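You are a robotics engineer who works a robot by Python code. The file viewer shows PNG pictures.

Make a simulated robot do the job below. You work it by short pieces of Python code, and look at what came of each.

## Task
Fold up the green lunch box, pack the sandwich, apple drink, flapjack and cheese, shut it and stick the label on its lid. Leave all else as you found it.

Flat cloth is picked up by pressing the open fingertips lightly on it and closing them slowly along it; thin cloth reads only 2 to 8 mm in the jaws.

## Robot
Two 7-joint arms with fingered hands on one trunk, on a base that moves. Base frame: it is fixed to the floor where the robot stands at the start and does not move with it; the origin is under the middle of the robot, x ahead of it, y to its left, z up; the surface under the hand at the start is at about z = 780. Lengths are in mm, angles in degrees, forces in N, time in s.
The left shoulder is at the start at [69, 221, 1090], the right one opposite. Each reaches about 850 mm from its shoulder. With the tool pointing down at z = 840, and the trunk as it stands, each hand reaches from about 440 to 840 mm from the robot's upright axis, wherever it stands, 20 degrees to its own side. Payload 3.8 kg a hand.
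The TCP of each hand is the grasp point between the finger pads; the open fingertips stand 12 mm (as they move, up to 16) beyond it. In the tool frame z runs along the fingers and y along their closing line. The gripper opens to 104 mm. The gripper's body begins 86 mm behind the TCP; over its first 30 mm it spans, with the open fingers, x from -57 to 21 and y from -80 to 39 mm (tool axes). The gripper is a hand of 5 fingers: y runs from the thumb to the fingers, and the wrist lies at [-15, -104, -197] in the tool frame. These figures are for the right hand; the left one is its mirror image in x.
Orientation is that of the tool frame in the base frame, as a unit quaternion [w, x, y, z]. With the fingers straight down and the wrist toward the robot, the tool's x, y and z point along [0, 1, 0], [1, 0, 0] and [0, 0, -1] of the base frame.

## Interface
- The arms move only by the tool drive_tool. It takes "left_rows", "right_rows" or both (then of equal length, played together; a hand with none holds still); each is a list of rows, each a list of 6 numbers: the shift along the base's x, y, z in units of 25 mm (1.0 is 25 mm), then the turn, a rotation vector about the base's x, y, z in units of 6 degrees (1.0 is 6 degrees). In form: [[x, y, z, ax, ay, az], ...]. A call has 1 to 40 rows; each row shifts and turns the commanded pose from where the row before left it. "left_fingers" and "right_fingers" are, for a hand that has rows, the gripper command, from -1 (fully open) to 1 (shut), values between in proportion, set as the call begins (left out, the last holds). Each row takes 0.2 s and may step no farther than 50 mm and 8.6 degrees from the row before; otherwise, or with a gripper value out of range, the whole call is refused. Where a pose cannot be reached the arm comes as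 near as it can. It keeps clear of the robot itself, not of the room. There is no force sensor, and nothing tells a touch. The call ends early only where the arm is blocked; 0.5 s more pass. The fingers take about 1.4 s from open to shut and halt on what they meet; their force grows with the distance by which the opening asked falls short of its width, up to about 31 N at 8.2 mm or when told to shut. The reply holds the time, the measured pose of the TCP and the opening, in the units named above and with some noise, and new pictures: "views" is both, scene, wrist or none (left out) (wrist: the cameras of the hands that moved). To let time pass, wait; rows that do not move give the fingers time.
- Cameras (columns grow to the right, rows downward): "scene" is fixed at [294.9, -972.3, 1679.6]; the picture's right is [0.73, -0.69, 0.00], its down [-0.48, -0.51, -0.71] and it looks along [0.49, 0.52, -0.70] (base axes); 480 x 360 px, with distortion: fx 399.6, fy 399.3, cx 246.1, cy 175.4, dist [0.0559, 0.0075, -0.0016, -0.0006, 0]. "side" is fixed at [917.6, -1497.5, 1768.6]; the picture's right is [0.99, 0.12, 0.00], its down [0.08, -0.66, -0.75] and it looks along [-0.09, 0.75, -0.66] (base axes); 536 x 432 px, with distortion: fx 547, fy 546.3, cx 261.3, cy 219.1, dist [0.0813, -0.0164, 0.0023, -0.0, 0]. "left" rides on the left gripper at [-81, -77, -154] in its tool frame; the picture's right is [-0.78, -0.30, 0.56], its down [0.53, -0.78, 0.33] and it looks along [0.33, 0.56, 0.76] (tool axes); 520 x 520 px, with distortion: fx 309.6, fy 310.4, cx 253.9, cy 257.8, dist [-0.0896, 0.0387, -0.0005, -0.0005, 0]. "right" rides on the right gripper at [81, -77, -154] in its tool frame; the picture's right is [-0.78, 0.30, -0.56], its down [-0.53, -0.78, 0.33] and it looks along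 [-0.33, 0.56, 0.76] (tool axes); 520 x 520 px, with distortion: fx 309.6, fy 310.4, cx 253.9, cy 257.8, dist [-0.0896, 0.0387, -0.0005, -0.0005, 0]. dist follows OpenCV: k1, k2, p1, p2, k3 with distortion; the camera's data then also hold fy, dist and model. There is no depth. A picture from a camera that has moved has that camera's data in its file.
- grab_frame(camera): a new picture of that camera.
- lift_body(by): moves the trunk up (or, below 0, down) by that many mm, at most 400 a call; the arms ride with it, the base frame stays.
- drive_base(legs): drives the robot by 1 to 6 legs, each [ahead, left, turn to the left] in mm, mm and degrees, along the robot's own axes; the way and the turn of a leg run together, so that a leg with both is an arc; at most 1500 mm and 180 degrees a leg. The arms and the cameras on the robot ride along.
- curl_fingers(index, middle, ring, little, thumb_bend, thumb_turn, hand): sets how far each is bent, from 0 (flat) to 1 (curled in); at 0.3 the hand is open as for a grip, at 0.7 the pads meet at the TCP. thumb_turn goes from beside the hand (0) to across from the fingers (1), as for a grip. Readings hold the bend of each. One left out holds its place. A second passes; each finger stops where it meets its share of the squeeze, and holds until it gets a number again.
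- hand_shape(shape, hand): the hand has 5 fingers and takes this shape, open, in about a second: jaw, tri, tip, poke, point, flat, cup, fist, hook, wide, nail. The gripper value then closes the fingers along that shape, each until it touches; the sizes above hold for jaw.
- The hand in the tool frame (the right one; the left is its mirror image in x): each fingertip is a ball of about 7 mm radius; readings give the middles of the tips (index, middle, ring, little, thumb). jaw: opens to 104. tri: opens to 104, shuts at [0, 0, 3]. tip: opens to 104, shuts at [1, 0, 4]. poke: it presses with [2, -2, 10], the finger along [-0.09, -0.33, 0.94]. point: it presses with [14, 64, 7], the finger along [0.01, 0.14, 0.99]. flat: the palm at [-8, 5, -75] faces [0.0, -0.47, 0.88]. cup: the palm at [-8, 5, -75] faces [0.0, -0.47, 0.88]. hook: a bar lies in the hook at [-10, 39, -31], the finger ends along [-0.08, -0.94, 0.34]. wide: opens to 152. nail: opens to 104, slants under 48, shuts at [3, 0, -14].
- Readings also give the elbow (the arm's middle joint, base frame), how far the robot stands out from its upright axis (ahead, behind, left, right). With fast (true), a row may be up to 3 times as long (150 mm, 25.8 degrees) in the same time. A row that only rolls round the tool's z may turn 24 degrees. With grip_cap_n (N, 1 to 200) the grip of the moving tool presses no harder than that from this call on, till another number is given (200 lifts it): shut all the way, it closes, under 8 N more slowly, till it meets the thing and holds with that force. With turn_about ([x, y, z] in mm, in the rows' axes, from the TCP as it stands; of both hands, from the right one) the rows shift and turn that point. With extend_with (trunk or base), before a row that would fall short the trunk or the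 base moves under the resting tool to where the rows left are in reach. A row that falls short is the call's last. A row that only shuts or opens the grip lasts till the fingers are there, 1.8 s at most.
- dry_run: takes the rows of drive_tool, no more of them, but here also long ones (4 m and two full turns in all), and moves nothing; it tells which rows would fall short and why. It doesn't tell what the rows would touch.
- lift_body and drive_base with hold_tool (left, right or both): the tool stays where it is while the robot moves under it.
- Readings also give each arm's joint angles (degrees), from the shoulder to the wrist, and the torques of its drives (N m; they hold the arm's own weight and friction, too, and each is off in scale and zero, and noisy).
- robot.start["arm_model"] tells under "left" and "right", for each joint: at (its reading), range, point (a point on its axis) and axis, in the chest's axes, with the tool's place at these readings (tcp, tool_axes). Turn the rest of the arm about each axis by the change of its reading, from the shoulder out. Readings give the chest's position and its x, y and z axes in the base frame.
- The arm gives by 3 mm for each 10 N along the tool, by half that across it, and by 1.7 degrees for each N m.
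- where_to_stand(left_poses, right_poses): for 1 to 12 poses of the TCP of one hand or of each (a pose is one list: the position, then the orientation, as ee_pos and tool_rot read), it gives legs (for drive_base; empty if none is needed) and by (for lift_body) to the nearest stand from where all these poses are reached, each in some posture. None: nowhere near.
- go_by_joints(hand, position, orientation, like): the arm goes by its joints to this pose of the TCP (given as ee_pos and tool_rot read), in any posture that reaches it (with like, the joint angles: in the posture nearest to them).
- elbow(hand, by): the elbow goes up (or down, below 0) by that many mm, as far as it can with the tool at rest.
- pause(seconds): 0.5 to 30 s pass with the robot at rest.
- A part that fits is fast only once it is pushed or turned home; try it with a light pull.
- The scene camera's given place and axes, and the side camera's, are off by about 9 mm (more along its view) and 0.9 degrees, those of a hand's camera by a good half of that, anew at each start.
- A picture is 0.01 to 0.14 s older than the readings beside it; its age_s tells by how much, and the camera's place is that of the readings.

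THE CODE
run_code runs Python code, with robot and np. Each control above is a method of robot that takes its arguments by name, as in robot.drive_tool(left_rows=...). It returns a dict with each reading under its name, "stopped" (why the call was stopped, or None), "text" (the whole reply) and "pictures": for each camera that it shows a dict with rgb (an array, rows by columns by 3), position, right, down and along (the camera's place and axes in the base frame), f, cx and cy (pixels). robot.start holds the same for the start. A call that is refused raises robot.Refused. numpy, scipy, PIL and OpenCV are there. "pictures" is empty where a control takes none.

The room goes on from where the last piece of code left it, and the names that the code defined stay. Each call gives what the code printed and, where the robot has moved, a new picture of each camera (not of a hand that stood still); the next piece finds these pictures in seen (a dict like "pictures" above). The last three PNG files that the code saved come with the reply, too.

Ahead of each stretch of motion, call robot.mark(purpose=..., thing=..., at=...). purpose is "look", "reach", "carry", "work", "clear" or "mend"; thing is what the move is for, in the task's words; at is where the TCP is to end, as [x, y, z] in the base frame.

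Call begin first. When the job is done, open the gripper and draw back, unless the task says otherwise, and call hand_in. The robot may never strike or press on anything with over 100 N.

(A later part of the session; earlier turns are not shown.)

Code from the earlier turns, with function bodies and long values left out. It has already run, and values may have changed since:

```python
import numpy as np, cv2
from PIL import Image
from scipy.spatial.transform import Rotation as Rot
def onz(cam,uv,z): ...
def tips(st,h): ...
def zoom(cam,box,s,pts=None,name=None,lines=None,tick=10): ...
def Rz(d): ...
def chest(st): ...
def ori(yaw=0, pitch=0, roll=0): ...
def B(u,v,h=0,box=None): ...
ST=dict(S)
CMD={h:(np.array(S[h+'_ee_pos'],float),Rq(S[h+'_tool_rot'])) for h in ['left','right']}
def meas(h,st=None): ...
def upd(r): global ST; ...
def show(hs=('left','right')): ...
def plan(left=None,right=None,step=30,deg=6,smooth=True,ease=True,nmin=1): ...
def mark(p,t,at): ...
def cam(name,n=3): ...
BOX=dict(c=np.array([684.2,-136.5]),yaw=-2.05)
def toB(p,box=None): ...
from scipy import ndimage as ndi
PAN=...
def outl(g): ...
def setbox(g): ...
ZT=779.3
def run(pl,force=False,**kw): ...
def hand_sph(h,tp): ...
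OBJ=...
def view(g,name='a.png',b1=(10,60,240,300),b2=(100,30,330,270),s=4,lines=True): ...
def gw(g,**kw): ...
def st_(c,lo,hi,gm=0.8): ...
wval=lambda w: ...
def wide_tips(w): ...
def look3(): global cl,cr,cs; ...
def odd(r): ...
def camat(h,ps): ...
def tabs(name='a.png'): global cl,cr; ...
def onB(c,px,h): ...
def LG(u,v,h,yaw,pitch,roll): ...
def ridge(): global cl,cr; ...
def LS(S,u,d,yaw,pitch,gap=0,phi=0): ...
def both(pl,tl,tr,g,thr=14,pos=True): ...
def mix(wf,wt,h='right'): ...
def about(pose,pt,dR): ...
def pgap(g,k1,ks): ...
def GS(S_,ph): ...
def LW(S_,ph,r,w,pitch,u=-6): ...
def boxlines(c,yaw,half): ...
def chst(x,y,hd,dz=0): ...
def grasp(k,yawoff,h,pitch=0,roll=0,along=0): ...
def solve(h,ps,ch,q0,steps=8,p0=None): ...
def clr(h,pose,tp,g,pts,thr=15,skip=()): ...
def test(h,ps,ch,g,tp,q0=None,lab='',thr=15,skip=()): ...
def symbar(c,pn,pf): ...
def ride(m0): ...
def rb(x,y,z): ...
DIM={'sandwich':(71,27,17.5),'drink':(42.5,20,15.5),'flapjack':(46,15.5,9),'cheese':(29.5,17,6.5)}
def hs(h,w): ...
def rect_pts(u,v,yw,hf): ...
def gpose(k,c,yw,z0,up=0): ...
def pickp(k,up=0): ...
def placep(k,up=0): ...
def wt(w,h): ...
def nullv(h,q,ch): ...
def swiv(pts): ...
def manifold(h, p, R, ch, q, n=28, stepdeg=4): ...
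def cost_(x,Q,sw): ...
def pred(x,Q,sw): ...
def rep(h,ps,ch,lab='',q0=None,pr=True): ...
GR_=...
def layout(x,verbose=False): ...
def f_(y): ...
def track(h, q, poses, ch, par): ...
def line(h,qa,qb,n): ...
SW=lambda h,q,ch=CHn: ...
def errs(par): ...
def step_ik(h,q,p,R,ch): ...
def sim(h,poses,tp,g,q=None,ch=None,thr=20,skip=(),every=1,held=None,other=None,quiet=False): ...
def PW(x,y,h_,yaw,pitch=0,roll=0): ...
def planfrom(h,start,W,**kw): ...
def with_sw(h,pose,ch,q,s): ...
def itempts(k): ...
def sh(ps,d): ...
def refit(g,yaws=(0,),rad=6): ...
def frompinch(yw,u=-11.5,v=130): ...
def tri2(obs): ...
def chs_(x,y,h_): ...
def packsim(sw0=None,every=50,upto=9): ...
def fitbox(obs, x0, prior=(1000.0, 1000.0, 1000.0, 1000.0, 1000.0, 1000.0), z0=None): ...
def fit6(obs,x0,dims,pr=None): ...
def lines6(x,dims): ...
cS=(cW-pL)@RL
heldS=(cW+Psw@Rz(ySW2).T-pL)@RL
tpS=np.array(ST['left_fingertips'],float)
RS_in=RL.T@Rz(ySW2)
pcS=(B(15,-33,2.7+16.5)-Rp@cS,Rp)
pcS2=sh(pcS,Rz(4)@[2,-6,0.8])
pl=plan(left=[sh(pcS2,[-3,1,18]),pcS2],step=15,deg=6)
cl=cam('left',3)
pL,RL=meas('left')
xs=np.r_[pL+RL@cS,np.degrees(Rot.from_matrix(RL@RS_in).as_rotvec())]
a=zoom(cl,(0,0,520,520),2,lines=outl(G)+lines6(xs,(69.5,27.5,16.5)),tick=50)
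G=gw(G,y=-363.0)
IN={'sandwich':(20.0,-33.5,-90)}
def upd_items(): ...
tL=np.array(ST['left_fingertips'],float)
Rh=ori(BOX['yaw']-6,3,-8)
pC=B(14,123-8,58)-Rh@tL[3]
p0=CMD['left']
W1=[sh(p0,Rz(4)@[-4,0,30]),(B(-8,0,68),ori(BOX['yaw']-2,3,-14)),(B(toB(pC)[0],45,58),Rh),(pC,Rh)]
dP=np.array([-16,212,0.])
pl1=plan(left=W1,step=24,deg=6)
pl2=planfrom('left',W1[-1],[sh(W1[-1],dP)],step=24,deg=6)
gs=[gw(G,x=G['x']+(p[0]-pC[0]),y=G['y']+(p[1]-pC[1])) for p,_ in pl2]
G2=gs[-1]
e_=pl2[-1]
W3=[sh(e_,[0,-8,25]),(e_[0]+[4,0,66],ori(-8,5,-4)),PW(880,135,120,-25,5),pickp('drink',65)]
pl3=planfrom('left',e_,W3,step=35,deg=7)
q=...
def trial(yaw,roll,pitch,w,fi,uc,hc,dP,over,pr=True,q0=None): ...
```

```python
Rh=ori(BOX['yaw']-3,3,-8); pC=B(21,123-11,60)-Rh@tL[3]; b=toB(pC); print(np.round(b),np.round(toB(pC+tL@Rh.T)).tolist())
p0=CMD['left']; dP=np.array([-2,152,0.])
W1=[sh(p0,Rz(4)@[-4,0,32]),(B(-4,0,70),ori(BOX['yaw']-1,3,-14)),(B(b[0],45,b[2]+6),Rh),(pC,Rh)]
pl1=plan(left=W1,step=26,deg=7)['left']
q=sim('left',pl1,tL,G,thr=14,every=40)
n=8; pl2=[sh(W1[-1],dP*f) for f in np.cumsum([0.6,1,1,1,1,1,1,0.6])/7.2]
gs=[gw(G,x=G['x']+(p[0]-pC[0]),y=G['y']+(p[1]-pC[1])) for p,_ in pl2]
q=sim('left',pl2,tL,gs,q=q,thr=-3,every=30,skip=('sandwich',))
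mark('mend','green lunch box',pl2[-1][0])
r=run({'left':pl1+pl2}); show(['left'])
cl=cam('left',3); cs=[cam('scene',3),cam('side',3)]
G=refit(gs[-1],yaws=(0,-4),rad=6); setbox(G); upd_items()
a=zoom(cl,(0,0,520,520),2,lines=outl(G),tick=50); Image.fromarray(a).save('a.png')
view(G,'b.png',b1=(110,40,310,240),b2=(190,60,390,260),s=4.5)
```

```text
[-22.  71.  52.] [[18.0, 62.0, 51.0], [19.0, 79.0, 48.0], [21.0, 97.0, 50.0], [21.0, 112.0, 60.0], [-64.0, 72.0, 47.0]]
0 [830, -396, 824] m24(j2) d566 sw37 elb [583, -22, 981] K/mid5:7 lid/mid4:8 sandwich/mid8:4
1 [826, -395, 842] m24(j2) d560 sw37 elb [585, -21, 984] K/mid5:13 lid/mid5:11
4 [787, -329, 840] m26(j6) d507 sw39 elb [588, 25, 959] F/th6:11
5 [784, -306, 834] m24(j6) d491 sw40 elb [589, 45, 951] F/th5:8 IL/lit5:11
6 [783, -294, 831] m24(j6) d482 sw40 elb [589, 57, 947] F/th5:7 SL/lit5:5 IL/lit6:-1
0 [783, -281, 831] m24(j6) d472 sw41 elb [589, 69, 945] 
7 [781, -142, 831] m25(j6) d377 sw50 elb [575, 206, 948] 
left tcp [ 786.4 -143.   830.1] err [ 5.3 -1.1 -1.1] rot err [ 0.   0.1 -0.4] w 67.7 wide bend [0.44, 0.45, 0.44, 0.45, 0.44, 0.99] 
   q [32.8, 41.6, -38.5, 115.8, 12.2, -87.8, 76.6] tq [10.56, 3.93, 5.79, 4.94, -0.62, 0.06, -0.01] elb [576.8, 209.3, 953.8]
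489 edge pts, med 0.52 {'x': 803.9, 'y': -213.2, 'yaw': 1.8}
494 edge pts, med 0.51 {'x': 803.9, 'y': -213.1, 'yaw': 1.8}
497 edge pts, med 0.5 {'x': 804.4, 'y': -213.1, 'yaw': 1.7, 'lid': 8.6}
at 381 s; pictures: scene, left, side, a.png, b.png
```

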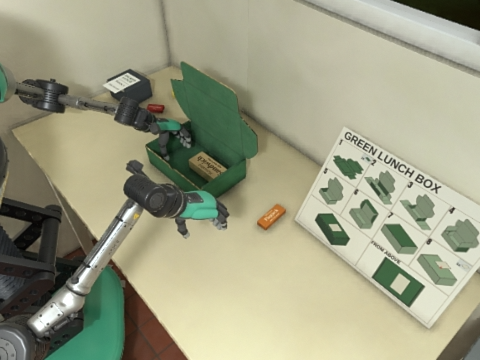

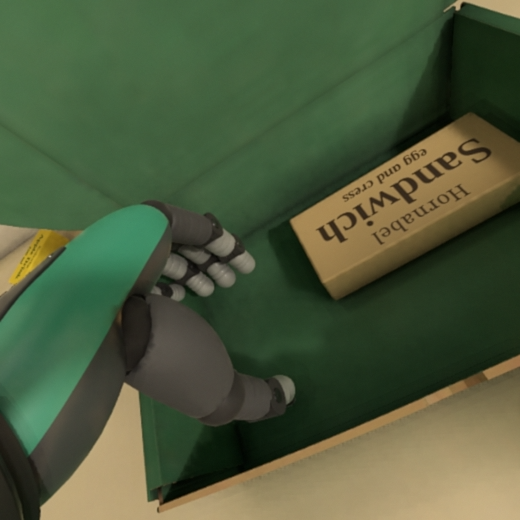

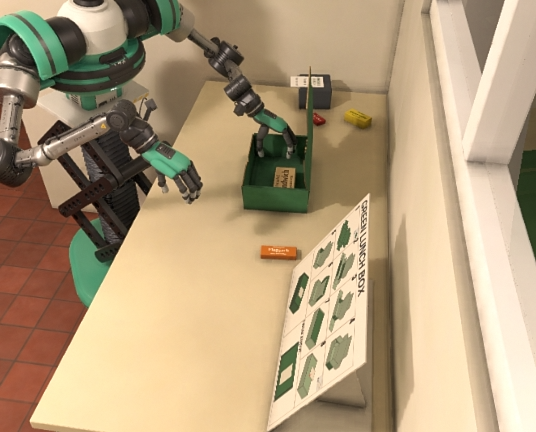

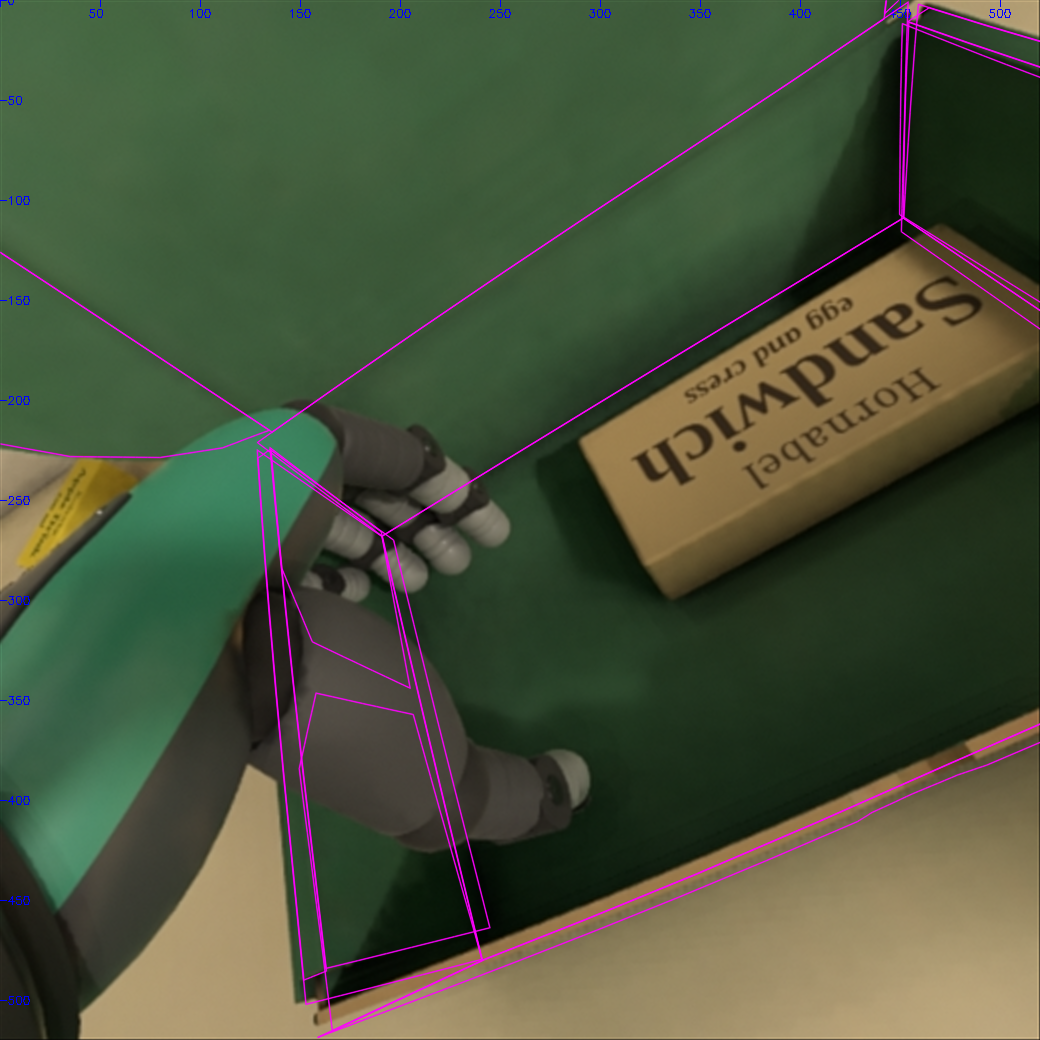

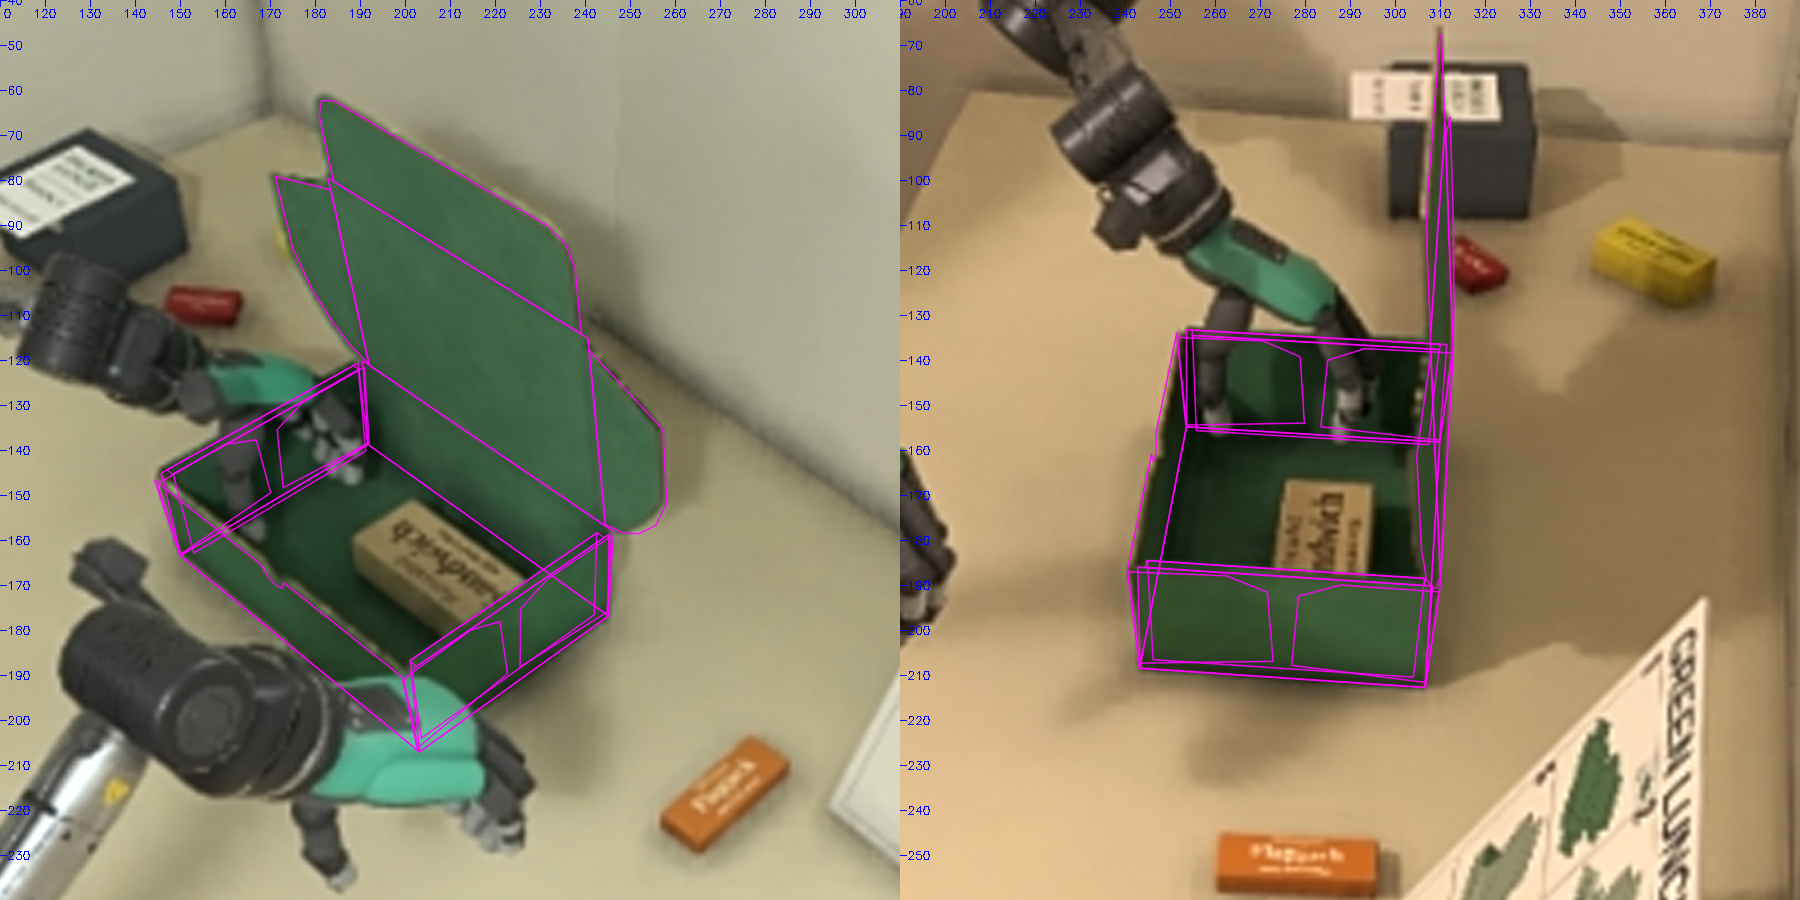

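```python
print(GR_['drink'])
x_=fitbox([(cl,(-1,1,1),(289.5,220),1),(cl,(-1,-1,1),(324,284),1),(cl,(-1,-1,0),(335,299.5),1),(cl,(1,1,1),(469.5,111.5),1)],[825,-245,-88,139,56,33],prior=(1e3,1e3,1e3,1.5,1,0.7),z0=ZT+2.7)
print(toB([x_[0],x_[1],ZT]))
IN['sandwich']=(*toB([x_[0],x_[1],ZT])[:2],x_[2]-BOX['yaw']); upd_items()
e_=CMD['left']
W3=[sh(e_,[0,-8,24]),(e_[0]+[4,2,108+ZT-e_[0][2]],ori(-6,5,-3)),PW(800,-30,116,-14,5),PW(852,75,114,-24,5),PW(940,135,104,-34,5),pickp('drink',65)]
pl3=planfrom('left',e_,W3,step=35,deg=7); print(len(pl3))
tps=[wide_tips(67+min(1,max(0,i-2)/5)*45) for i in range(len(pl3))]
q0=np.array(ST['left_joint angles'],float); ch=chest(ST)
M=manifold('left',*meas('left'),ch,q0,n=30); sws=np.array([m[1] for m in M])
for s in (52,35,25,15):
    m=M[np.abs(sws-s).argmin()]; print('== sw',m[1],m[2][3])
    q=sim('left',pl3,tps,G,q=m[0],thr=20,every=4,skip=('sandwich',))
```

```text
{'h': 'left', 'yo': 0, 'ro': 0, 'pi': 5, 'al': 0, 'side': -4, 'hh': 19, 'w': 97, 'wo': 112}
fit [ 824.4 -255.9  -88.   137.9   56.3   32.4] res [-0.2  0.4 -0.9 -1.1  0.8  1.   0.2 -0.3]
[ 18.8 -43.3   0. ]
16
== sw 51.63479503577206 [578.8 208.1 952.5]
0 [781, -149, 847] m23(j6) d376 sw51 elb [584, 199, 953] F/th6:14 SL/lit7:12 IL/lit7:6
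3 [790, -103, 893] m20(j4) d345 sw58 elb [592, 243, 989] SL/th8:18 IL/th8:15
4 [795, -63, 895] m16(j4) d331 sw65 elb [580, 286, 1016] 
5 [801, -28, 895] m15(j4) d324 sw74 elb [567, 322, 1055] dL/mid5:13
6 [811, 4, 895] m15(j4) d327 sw90 elb [558, 349, 1125] dL/mid5:10 wallL/elbow:4
7 [825, 36, 895] m18(j4) d339 sw111 elb [554, 344, 1216] wallL/elbow:8
8 [843, 64, 894] m23(j4) d359 sw119 elb [548, 340, 1243] wallL/elbow:13
12 [949, 138, 882] m31(j5) d491 sw126 elb [584, 316, 1225] 
15 [1030, 151, 863] SHORT5 m4(j1) d572 sw127 elb [633, 268, 1178] 
== sw 36.53054796806874 [539.5 179.1 910.8]
0 [781, -149, 847] m21(j6) d376 sw36 elb [544, 171, 912] F/th6:14 SL/lit7:12 IL/lit7:6
3 [790, -103, 893] m20(j4) d345 sw43 elb [559, 211, 936] SL/th8:18 IL/th8:15
4 [795, -63, 895] m16(j4) d331 sw47 elb [548, 250, 949] 
5 [801, -28, 895] m15(j4) d324 sw52 elb [534, 283, 964] dL/mid5:13
6 [811, 4, 895] m15(j4) d327 sw55 elb [518, 308, 977] dL/mid5:10
8 [843, 64, 894] m23(j4) d359 sw58 elb [497, 330, 989] 
12 [949, 138, 882] m55(j6) d491 sw61 elb [548, 320, 1022] 
15 [1030, 151, 863] m51(j4) d580 sw48 elb [615, 249, 1030] 
== sw 24.407396949473252 [505.4 149.  886.2]
0 [781, -149, 847] m21(j6) d376 sw24 elb [510, 141, 887] F/th6:14 SL/lit7:12 IL/lit7:6
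3 [790, -103, 893] m19(j6) d345 sw30 elb [530, 176, 904] SL/th8:18 IL/th8:15
4 [795, -63, 895] m16(j4) d331 sw33 elb [520, 209, 909] 
5 [801, -28, 895] m15(j4) d324 sw36 elb [508, 237, 915] dL/mid5:13
6 [811, 4, 895] m15(j4) d327 sw38 elb [496, 258, 922] dL/mid5:10
8 [843, 64, 894] m23(j4) d359 sw41 elb [488, 282, 935] 
12 [949, 138, 882] m44(j6) d491 sw43 elb [548, 282, 976] 
15 [1030, 151, 863] m48(j6) d580 sw35 elb [616, 231, 1014] 
== sw 16.07484665605854 [481.9 125.  874.7]
0 [781, -149, 847] m22(j6) d376 sw15 elb [487, 117, 876] F/th6:14 SL/lit7:12 IL/lit7:6
3 [790, -103, 893] m18(j6) d345 sw22 elb [509, 149, 888] SL/th8:18 IL/th8:15
4 [795, -63, 895] m16(j4) d331 sw24 elb [501, 178, 890] 
5 [801, -28, 895] m15(j4) d324 sw27 elb [492, 203, 893] dL/mid5:13
6 [811, 4, 895] m15(j4) d327 sw28 elb [484, 222, 898] dL/mid5:10
8 [843, 64, 894] m23(j4) d359 sw31 elb [484, 247, 910] 
12 [949, 138, 882] m39(j6) d491 sw33 elb [551, 255, 956] 
15 [1030, 151, 863] m45(j6) d580 sw27 elb [618, 217, 1006]
at 381 s; pictures: none, as the robot has not moved
```

```python
pk65=pickp('drink',62)
mark('reach','apple drink',pickp('drink')[0])
r=upd(robot.elbow(hand='left',by=-65)); print(r['text'].split('\n')[0]); show(['left'])
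W3=[sh(e_,[0,-8,24]),(e_[0]+[2,2,108+ZT-e_[0][2]],ori(-6,5,-3)),PW(790,-30,116,-14,5),PW(846,78,114,-24,5),PW(940,137,104,-34,5),pk65]
pl3=planfrom('left',e_,W3,step=35,deg=7); print(len(pl3))
tps=[wide_tips(67+min(1,max(0,i-2)/3)*45) for i in range(len(pl3))]
q=sim('left',pl3,tps,G,thr=20,every=4,skip=('sandwich',))
```

```text
clock: 382.5
left tcp [ 785.7 -142.8  829.7] err [ 4.6 -0.9 -1.5] rot err [-0.2  0.2 -0.5] w 67.7 wide bend [0.44, 0.45, 0.44, 0.44, 0.44, 0.99] 
   q [19.7, 21.2, -19.4, 115.5, -3.1, -89.3, 55.9] tq [10.94, 2.29, 3.07, 6.12, -0.74, 0.47, 0.06] elb [508.8, 151.4, 888.6]
16
0 [781, -149, 848] m22(j6) d377 sw25 elb [512, 144, 891] F/th6:14 SL/lit7:12 IL/lit7:6
3 [785, -100, 893] m19(j4) d340 sw31 elb [528, 184, 908] SL/th8:17 IL/th8:15
4 [788, -60, 895] m15(j4) d324 sw35 elb [516, 219, 914] 
5 [791, -24, 895] m13(j4) d314 sw38 elb [502, 248, 921] dL/mid6:18
6 [801, 9, 895] m14(j4) d317 sw40 elb [488, 269, 928] dL/mid5:18
8 [837, 68, 894] m22(j4) d355 sw43 elb [481, 291, 942] 
12 [948, 139, 882] m46(j6) d491 sw45 elb [546, 288, 983] 
15 [1030, 151, 860] m49(j6) d582 sw37 elb [615, 232, 1017]
at 382 s; pictures: scene, side
```

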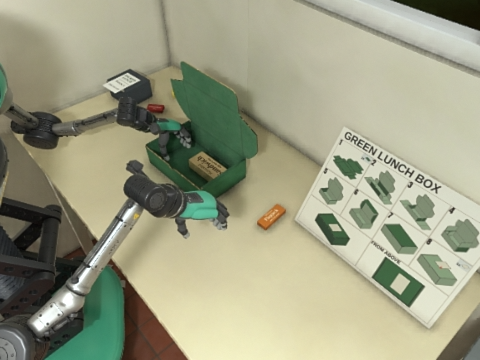

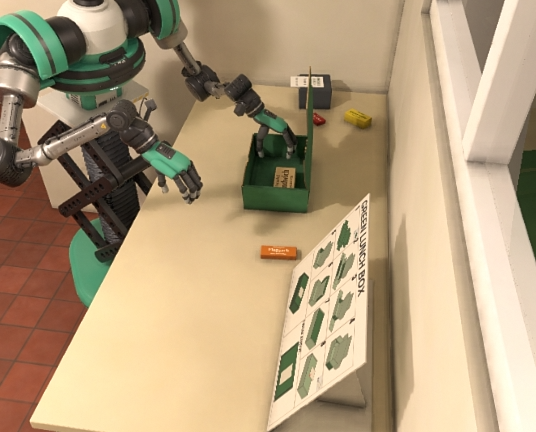

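```python
r=run({'left':pl3[:3]}); r=run({'left':pl3[3:]},left_fingers=wval(112)); show(['left'])
cl=cam('left',3); cs=[cam('scene',3),cam('side',3)]
a=zoom(cl,(0,0,520,520),2,lines=boxlines(*OBJ['drink']),tick=50); Image.fromarray(a).save('a.png')
a=zoom(cl,(170,220,400,420),5); Image.fromarray(a).save('b.png')
```

```text
left tcp [1032.5  150.7  860. ] err [ 3.  -0.1 -0.3] rot err [-0.2  0.4 -0.5] w 111.3 wide bend [0.28, 0.28, 0.28, 0.27, 0.38, 0.97] 
   q [46.3, 48.0, 1.7, 50.6, 61.4, -66.6, -40.9] tq [13.01, 10.39, 3.59, 5.75, 0.48, 0.69, 0.04] elb [624.1, 226.0, 1018.6]
at 387 s; pictures: scene, left, side, a.png, b.png
```

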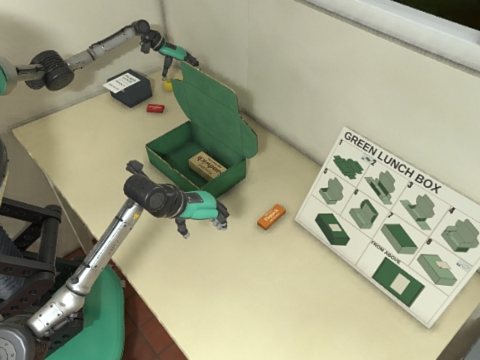

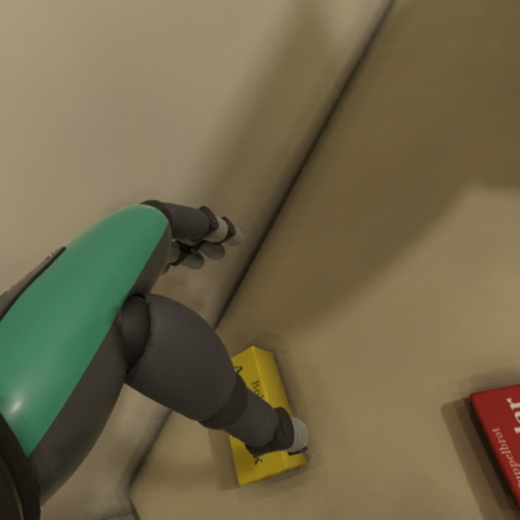

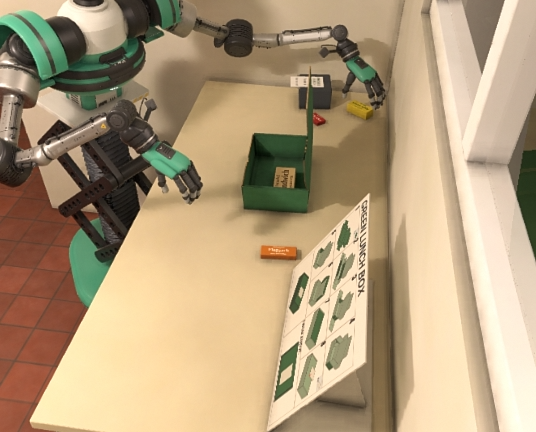

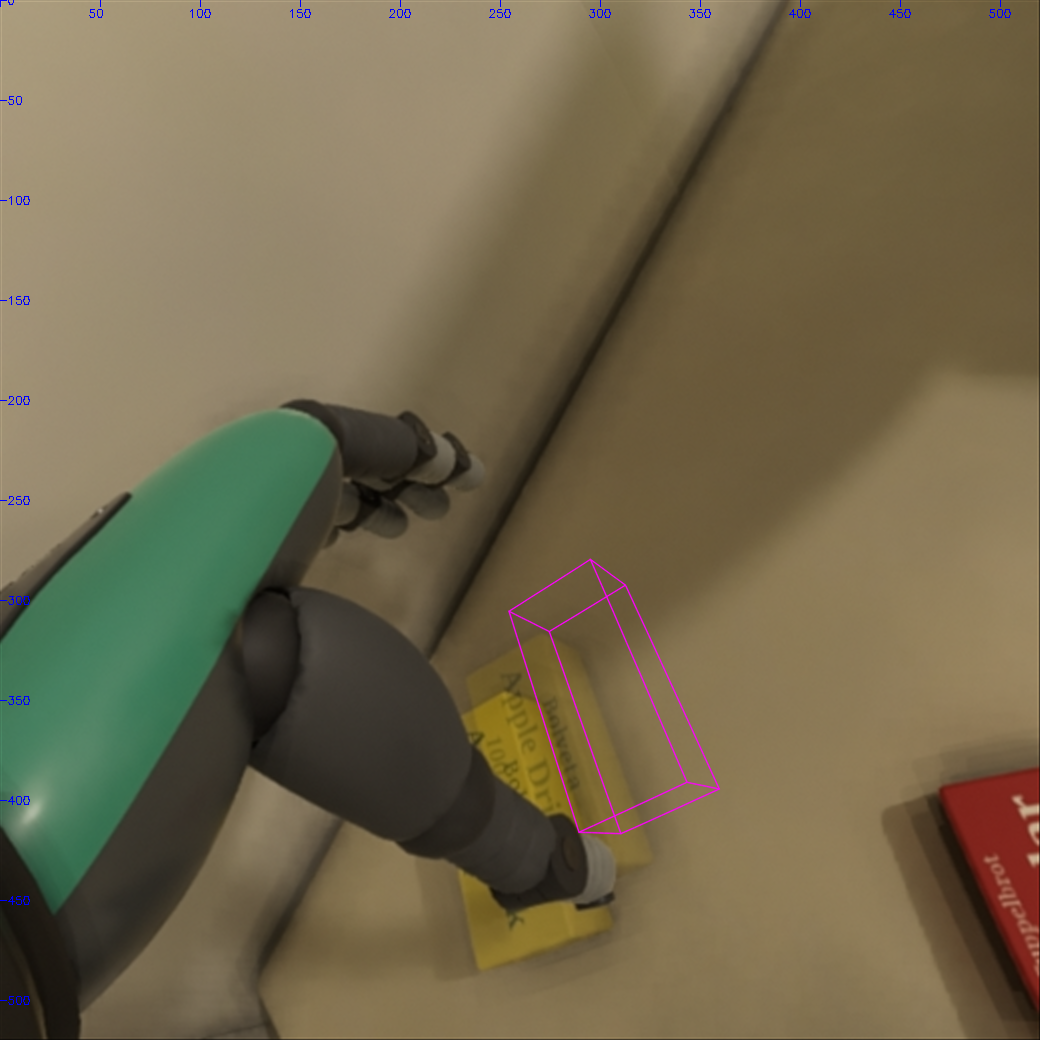

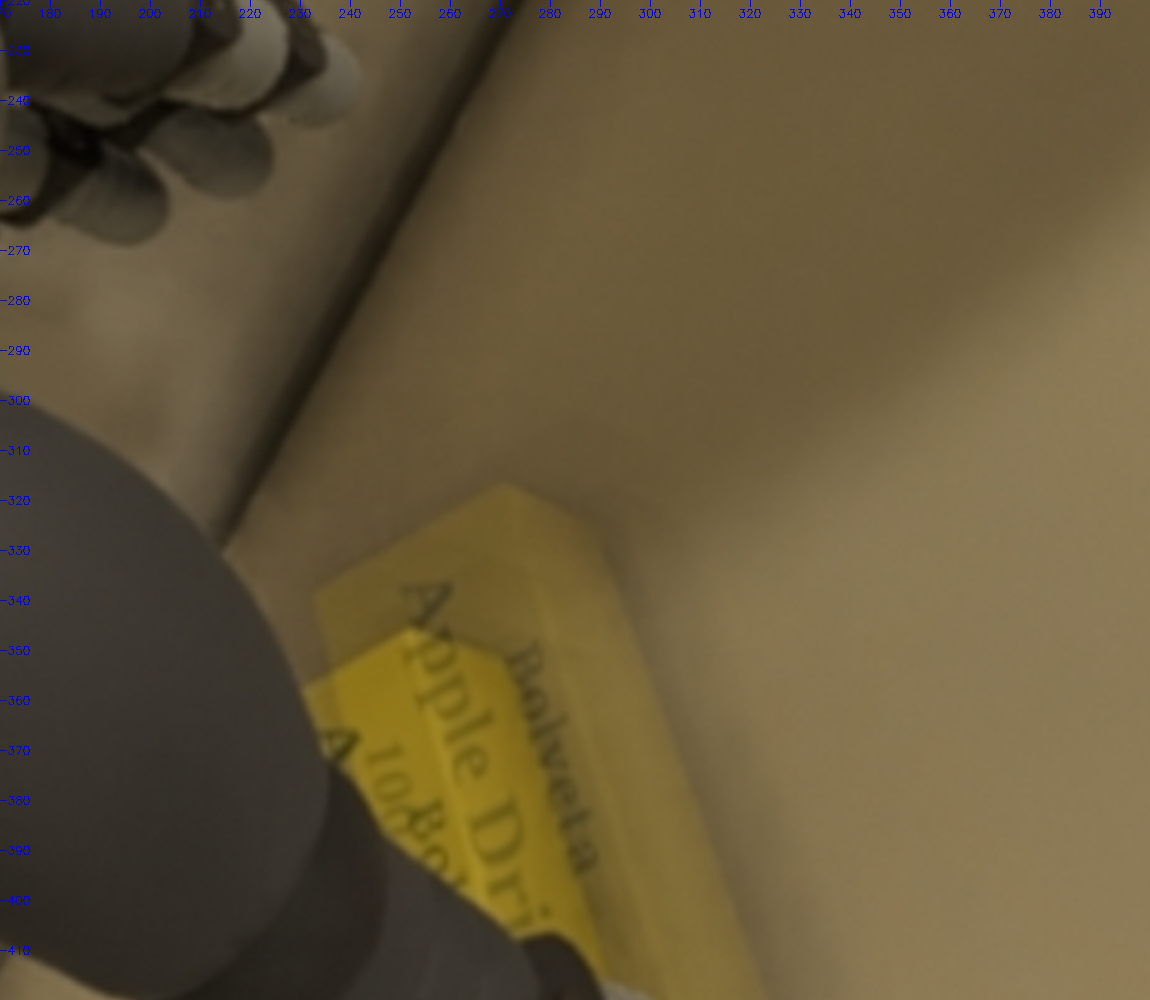

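```python
rs_=[robot.grab_frame(camera='left') for _ in range(3)]
for r_ in rs_: print({k:r_[k] for k in r_ if k not in('pictures','text')}, r_['pictures']['left']['position'], r_['pictures']['left'].get('age_s'))
print(rs_[-1]['text'][:600]); print(seen['left']['position'], cl['position'])
cl=cam('left',3)
a=zoom(cl,(0,0,520,520),2,lines=boxlines(*OBJ['drink'])+boxlines(*OBJ['cheese']),tick=50); Image.fromarray(a).save('a.png')
```

```text
{'stopped': None, 'taken': ''} [ 911.8  142.8 1007.5] 0.025
{'stopped': None, 'taken': ''} [ 911.8  142.8 1007.5] 0.025
{'stopped': None, 'taken': ''} [ 911.8  142.8 1007.5] 0.025
taken
[ 911.8  142.8 1007.5] [ 917.7  142.  1004. ]
at 387 s; pictures: a.png
```

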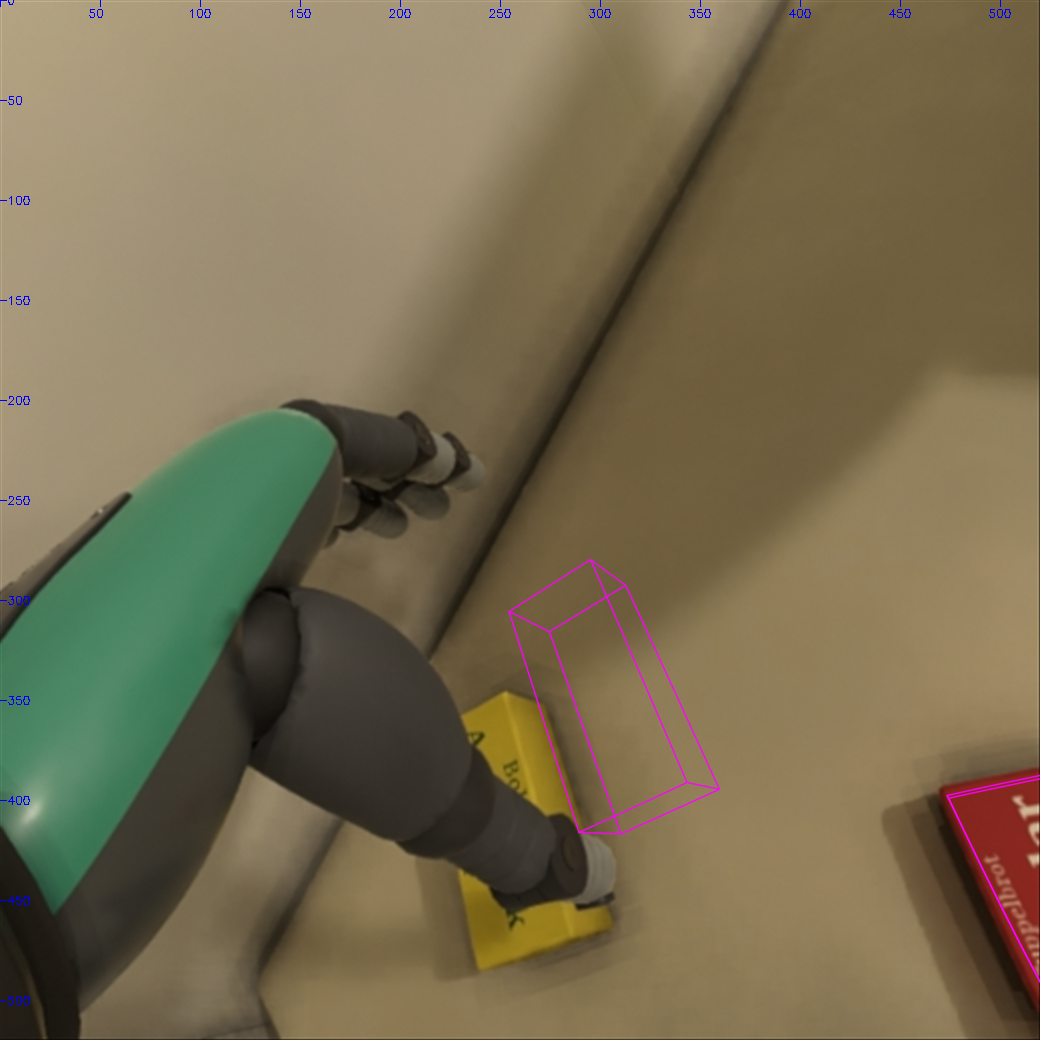

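```python
cs=[cam('scene',3),cam('side',3)]; cl=cam('left',3)
a=zoom(cl,(200,325,340,500),5.5); b=zoom(cs[1],(335,85,395,135),16,tick=5); 
h_=max(a.shape[0],b.shape[0]); pad=lambda im:np.vstack([im,np.zeros((h_-im.shape[0],im.shape[1],3),np.uint8)])
Image.fromarray(np.hstack([pad(a),pad(b)])).save('a.png')
Image.fromarray(zoom(cs[0],(140,50,220,120),10,tick=5)).save('b.png')
```

```text
at 387 s; pictures: a.png, b.png
```

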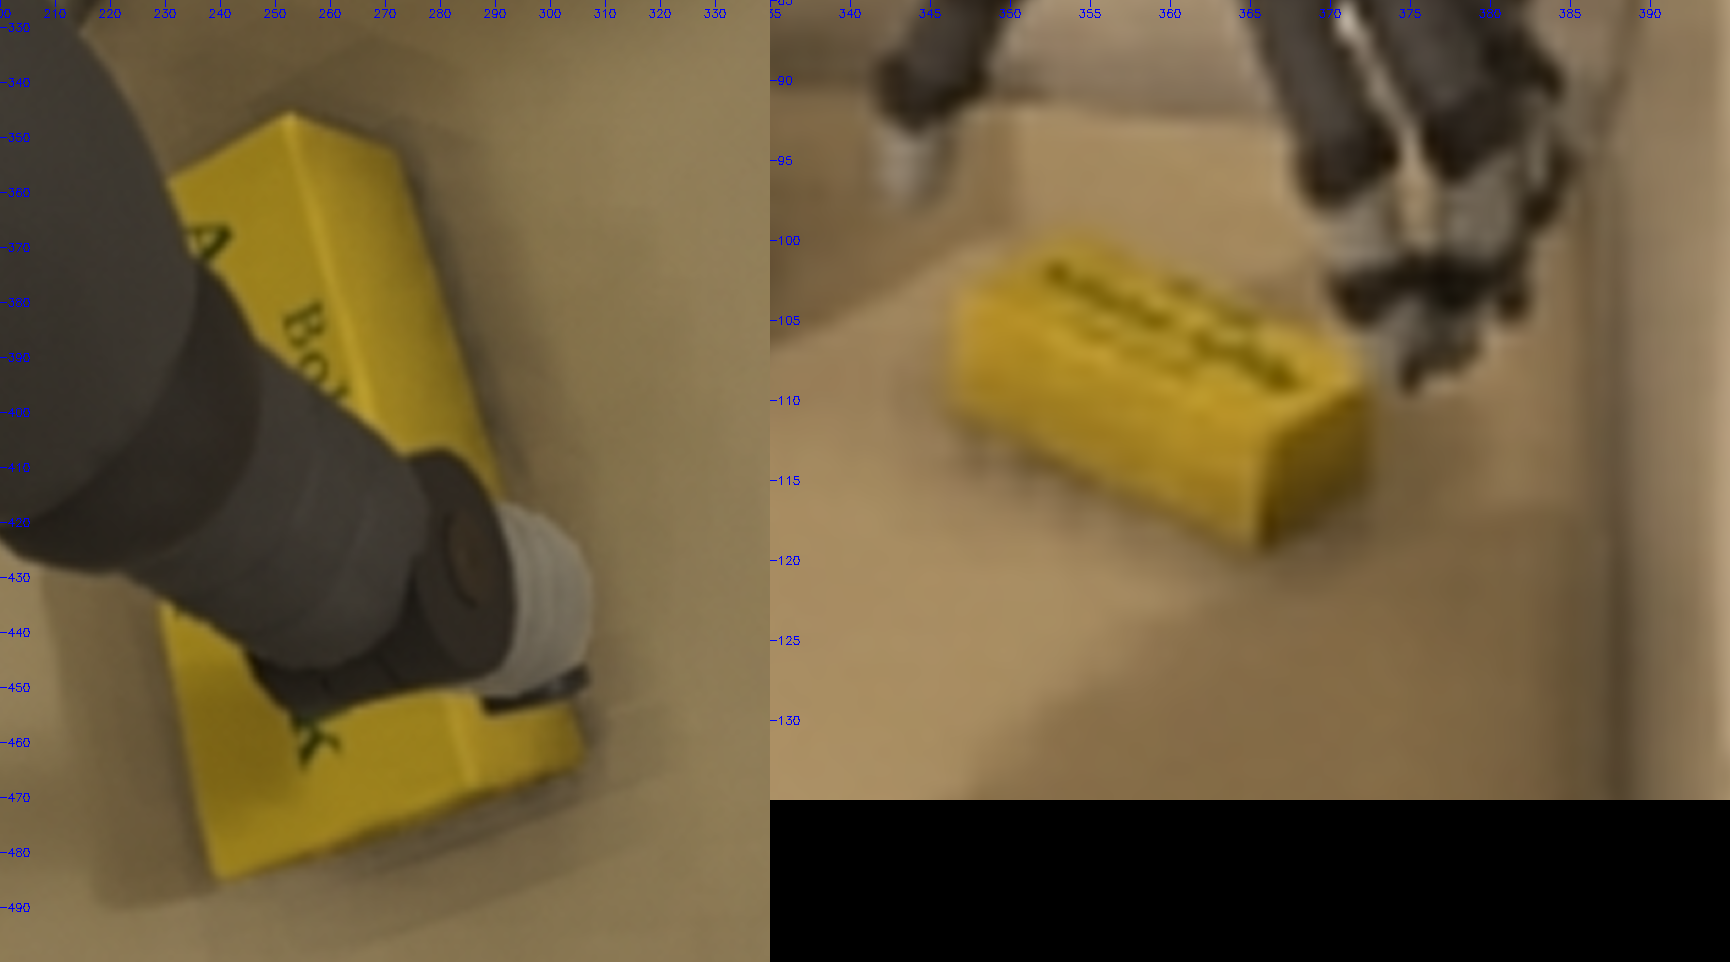

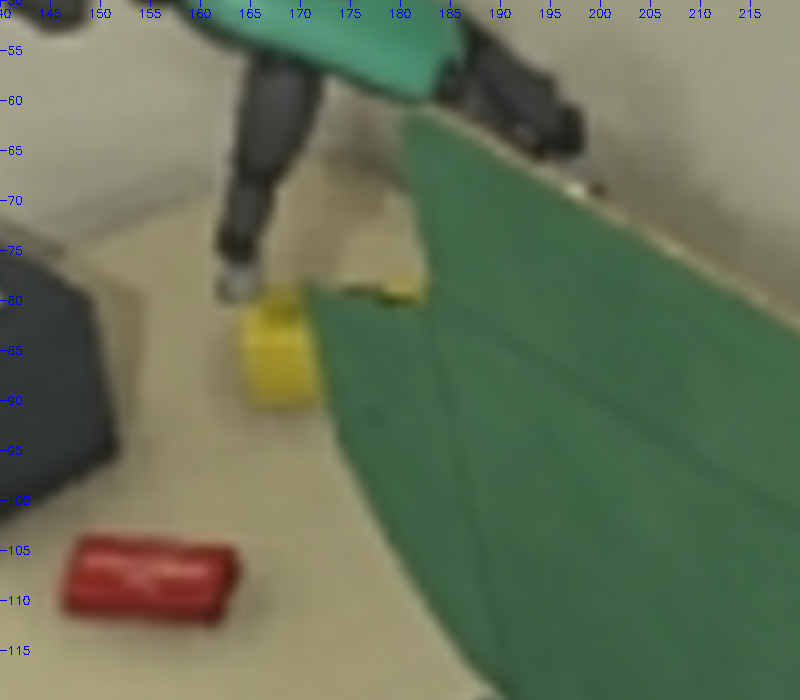

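```python
obs=[(cl,(1,-1,1),(252.5,345.5),1),(cl,(1,-1,0),(272,352.5),1),(cl,(-1,1,1),(239.3,485.5),1),(cl,(-1,-1,1),(286,469.8),1),(cl,(-1,-1,0),(306.5,464),1),
     (cs[1],(1,-1,1),(366,112),0.8),(cs[1],(1,-1,0),(365.5,119.5),0.8),(cs[1],(1,1,1),(372.5,108),0.8),(cs[1],(-1,-1,0),(346.3,110.5),0.8),(cs[1],(-1,-1,1),(346.5,103),0.5)]
xd=fitbox(obs,[1035,210,-34,85,40,31],prior=(1e3,1e3,1e3,5,3,2))
xd1=fitbox(obs[:5],xd,prior=(1e3,1e3,1e3,5,3,0.5))
OBJ['drink']=((xd[0],xd[1],ZT+15.5),xd[2],(xd[3]/2,xd[4]/2,15.5))
a=zoom(cl,(200,325,340,500),5.5,lines=boxlines(*OBJ['drink'])); Image.fromarray(a).save('a.png')
print(ST['left_fingertips'])
```

```text
fit [1042.3  212.3  -39.    84.    37.5   29.8] res [-0.3  0.3  0.7  0.1 -0.1  0.  -0.3 -0.5  0.7  0.6  1.1  0.3  0.5  0.5  1.4  0.4  0.5  0.4  0.7  0.2]
fit [1042.5  212.3  -38.9   84.2   37.4   29.7] res [-0.5  0.1  0.5 -0.1 -0.  -0.  -0.4 -0.5  0.5  0.6]
[[-6.0, 63.4, 0.6], [11.2, 63.7, 1.7], [28.0, 63.2, -2.0], [42.6, 61.4, -22.3], [0.0, -63.3, -0.8]]
at 387 s; pictures: a.png
```

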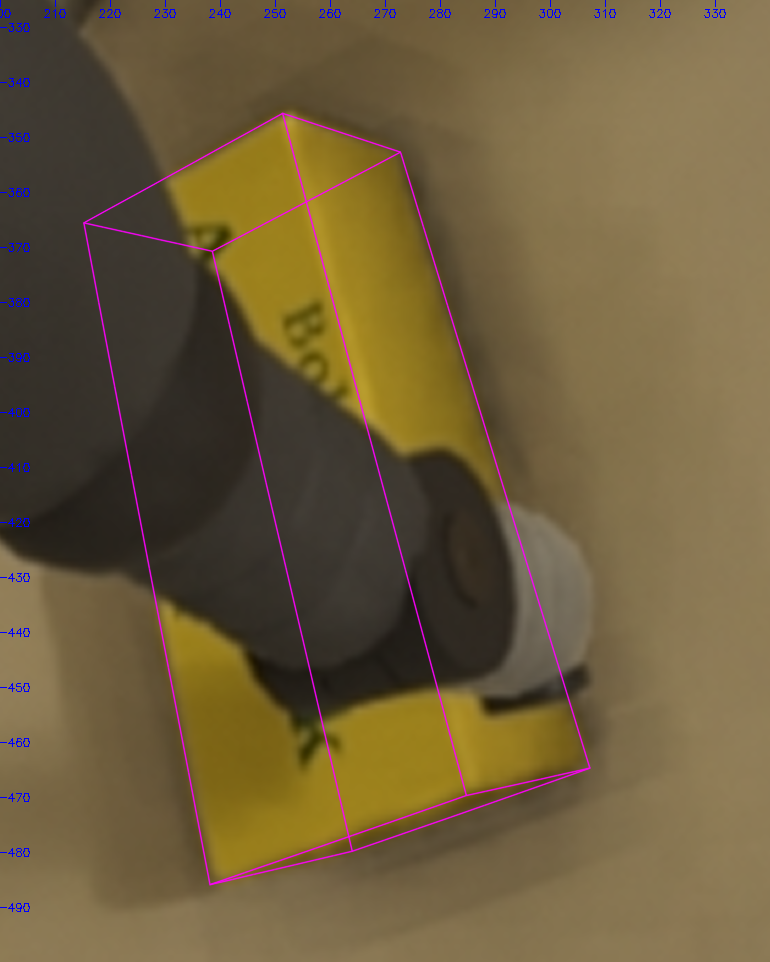

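```python
a=zoom(st_(cl,20,170),(150,150,330,400),4); Image.fromarray(a).save('a.png')
g_=cl['rgb'].astype(float).mean(2)
for y in (20,80,140,200,260,300):
    x0=int(390-(y-3)*175/325); row=ndi.gaussian_filter1d(g_[y,x0-15:x0+16],1); i=row.argmin(); d=np.gradient(row)
    print(y,[np.round(onz(cl,np.array([[x0-15+k,y]],float),ZT)[0][:2],1).tolist() for k in (d.argmin(),i,d.argmax())])
print(tips(ST,'left'))
P_,rr,nm=hand_sph('left',np.array(ST['left_fingertips'])); pL,RL=meas('left'); W=pL+P_@RL.T; i=(W[:,0]+rr).argmax(); print(nm[i],W[i],rr[i])
```

```text
20 [[1126.1, -219.7], [1121.8, -218.1], [1116.1, -216.1]]
80 [[1129.9, -128.2], [1125.7, -127.4], [1123.0, -127.0]]
140 [[1133.4, -43.7], [1129.4, -43.7], [1126.7, -43.7]]
200 [[1136.6, 33.6], [1131.4, 32.9], [1128.9, 32.5]]
260 [[1139.6, 105.8], [1134.5, 104.4], [1132.0, 103.6]]
300 [[1140.3, 151.6], [1136.5, 150.2], [1132.8, 148.8]]
[[1078.2  106.6  864.7]
 [1089.3  119.9  863.5]
 [1099.1  133.5  867.1]
 [1105.6  147.2  887. ]
 [ 983.1  190.   855.5]]
lit8 [1105.6  147.2  887. ] 7.3
at 387 s; pictures: a.png
```

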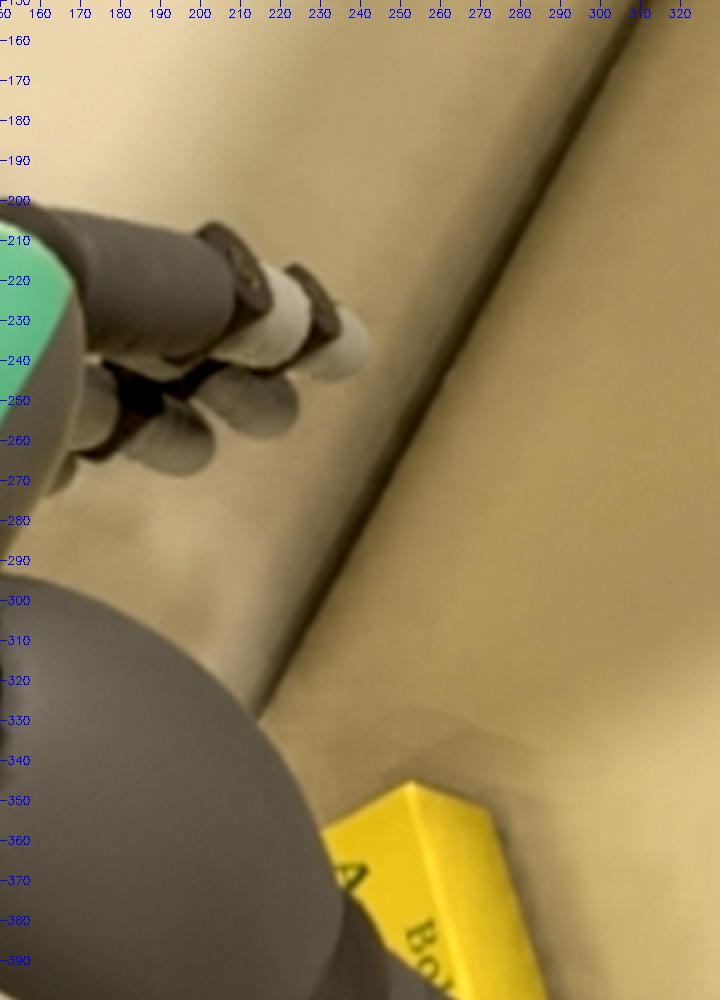

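```python
OBJ['wallB']=((1231,0,1200),-2.1,(100,1500,1200))
GR_['drink'].update(pi=3,side=-1,hh=21,al=-1)
pk=pickp('drink'); e=np.array([2.5,0,0])
tL=np.array(ST['left_fingertips'],float)
pl=plan(left=[sh(pickp('drink',50),-e+[-3,-14,0]),sh(pickp('drink',30),-e)],step=22,deg=5)
q=sim('left',pl['left'],tL,G,thr=20,every=4)
mark('reach','apple drink',pk[0])
r=run(pl); show(['left'])
cl=cam('left',1); cl=cam('left',3)
a=zoom(cl,(170,200,420,450),4,lines=boxlines(*OBJ['drink'])); Image.fromarray(a).save('a.png')
print(np.round((tips(ST,'left')-[xd[0],xd[1],ZT])@Rz(xd[2]),1))
```

```text
0 [1031, 162, 860] m48(j4) d586 sw35 elb [618, 231, 1020] 
4 [1038, 212, 830] m24(j4) d617 sw29 elb [641, 217, 1055] wallB/lit8:19
left tcp [1039.1  210.8  829.8] err [ 0.7 -1.3 -0.5] rot err [-0.3  0.2 -0.2] w 111.3 wide bend [0.28, 0.28, 0.28, 0.27, 0.38, 0.97] 
   q [59.3, 48.5, -0.3, 26.1, 61.6, -65.0, -58.9] tq [13.84, 8.97, 1.96, 5.44, 0.61, 0.53, -0.03] elb [644.0, 216.4, 1052.1]
[[ 61.8  -9.4  53.3]
 [ 62.2   7.8  52.1]
 [ 61.6  24.6  55.7]
 [ 58.8  39.3  75.8]
 [-64.8  -2.9  48. ]]
at 388 s; pictures: scene, left, side, a.png
```

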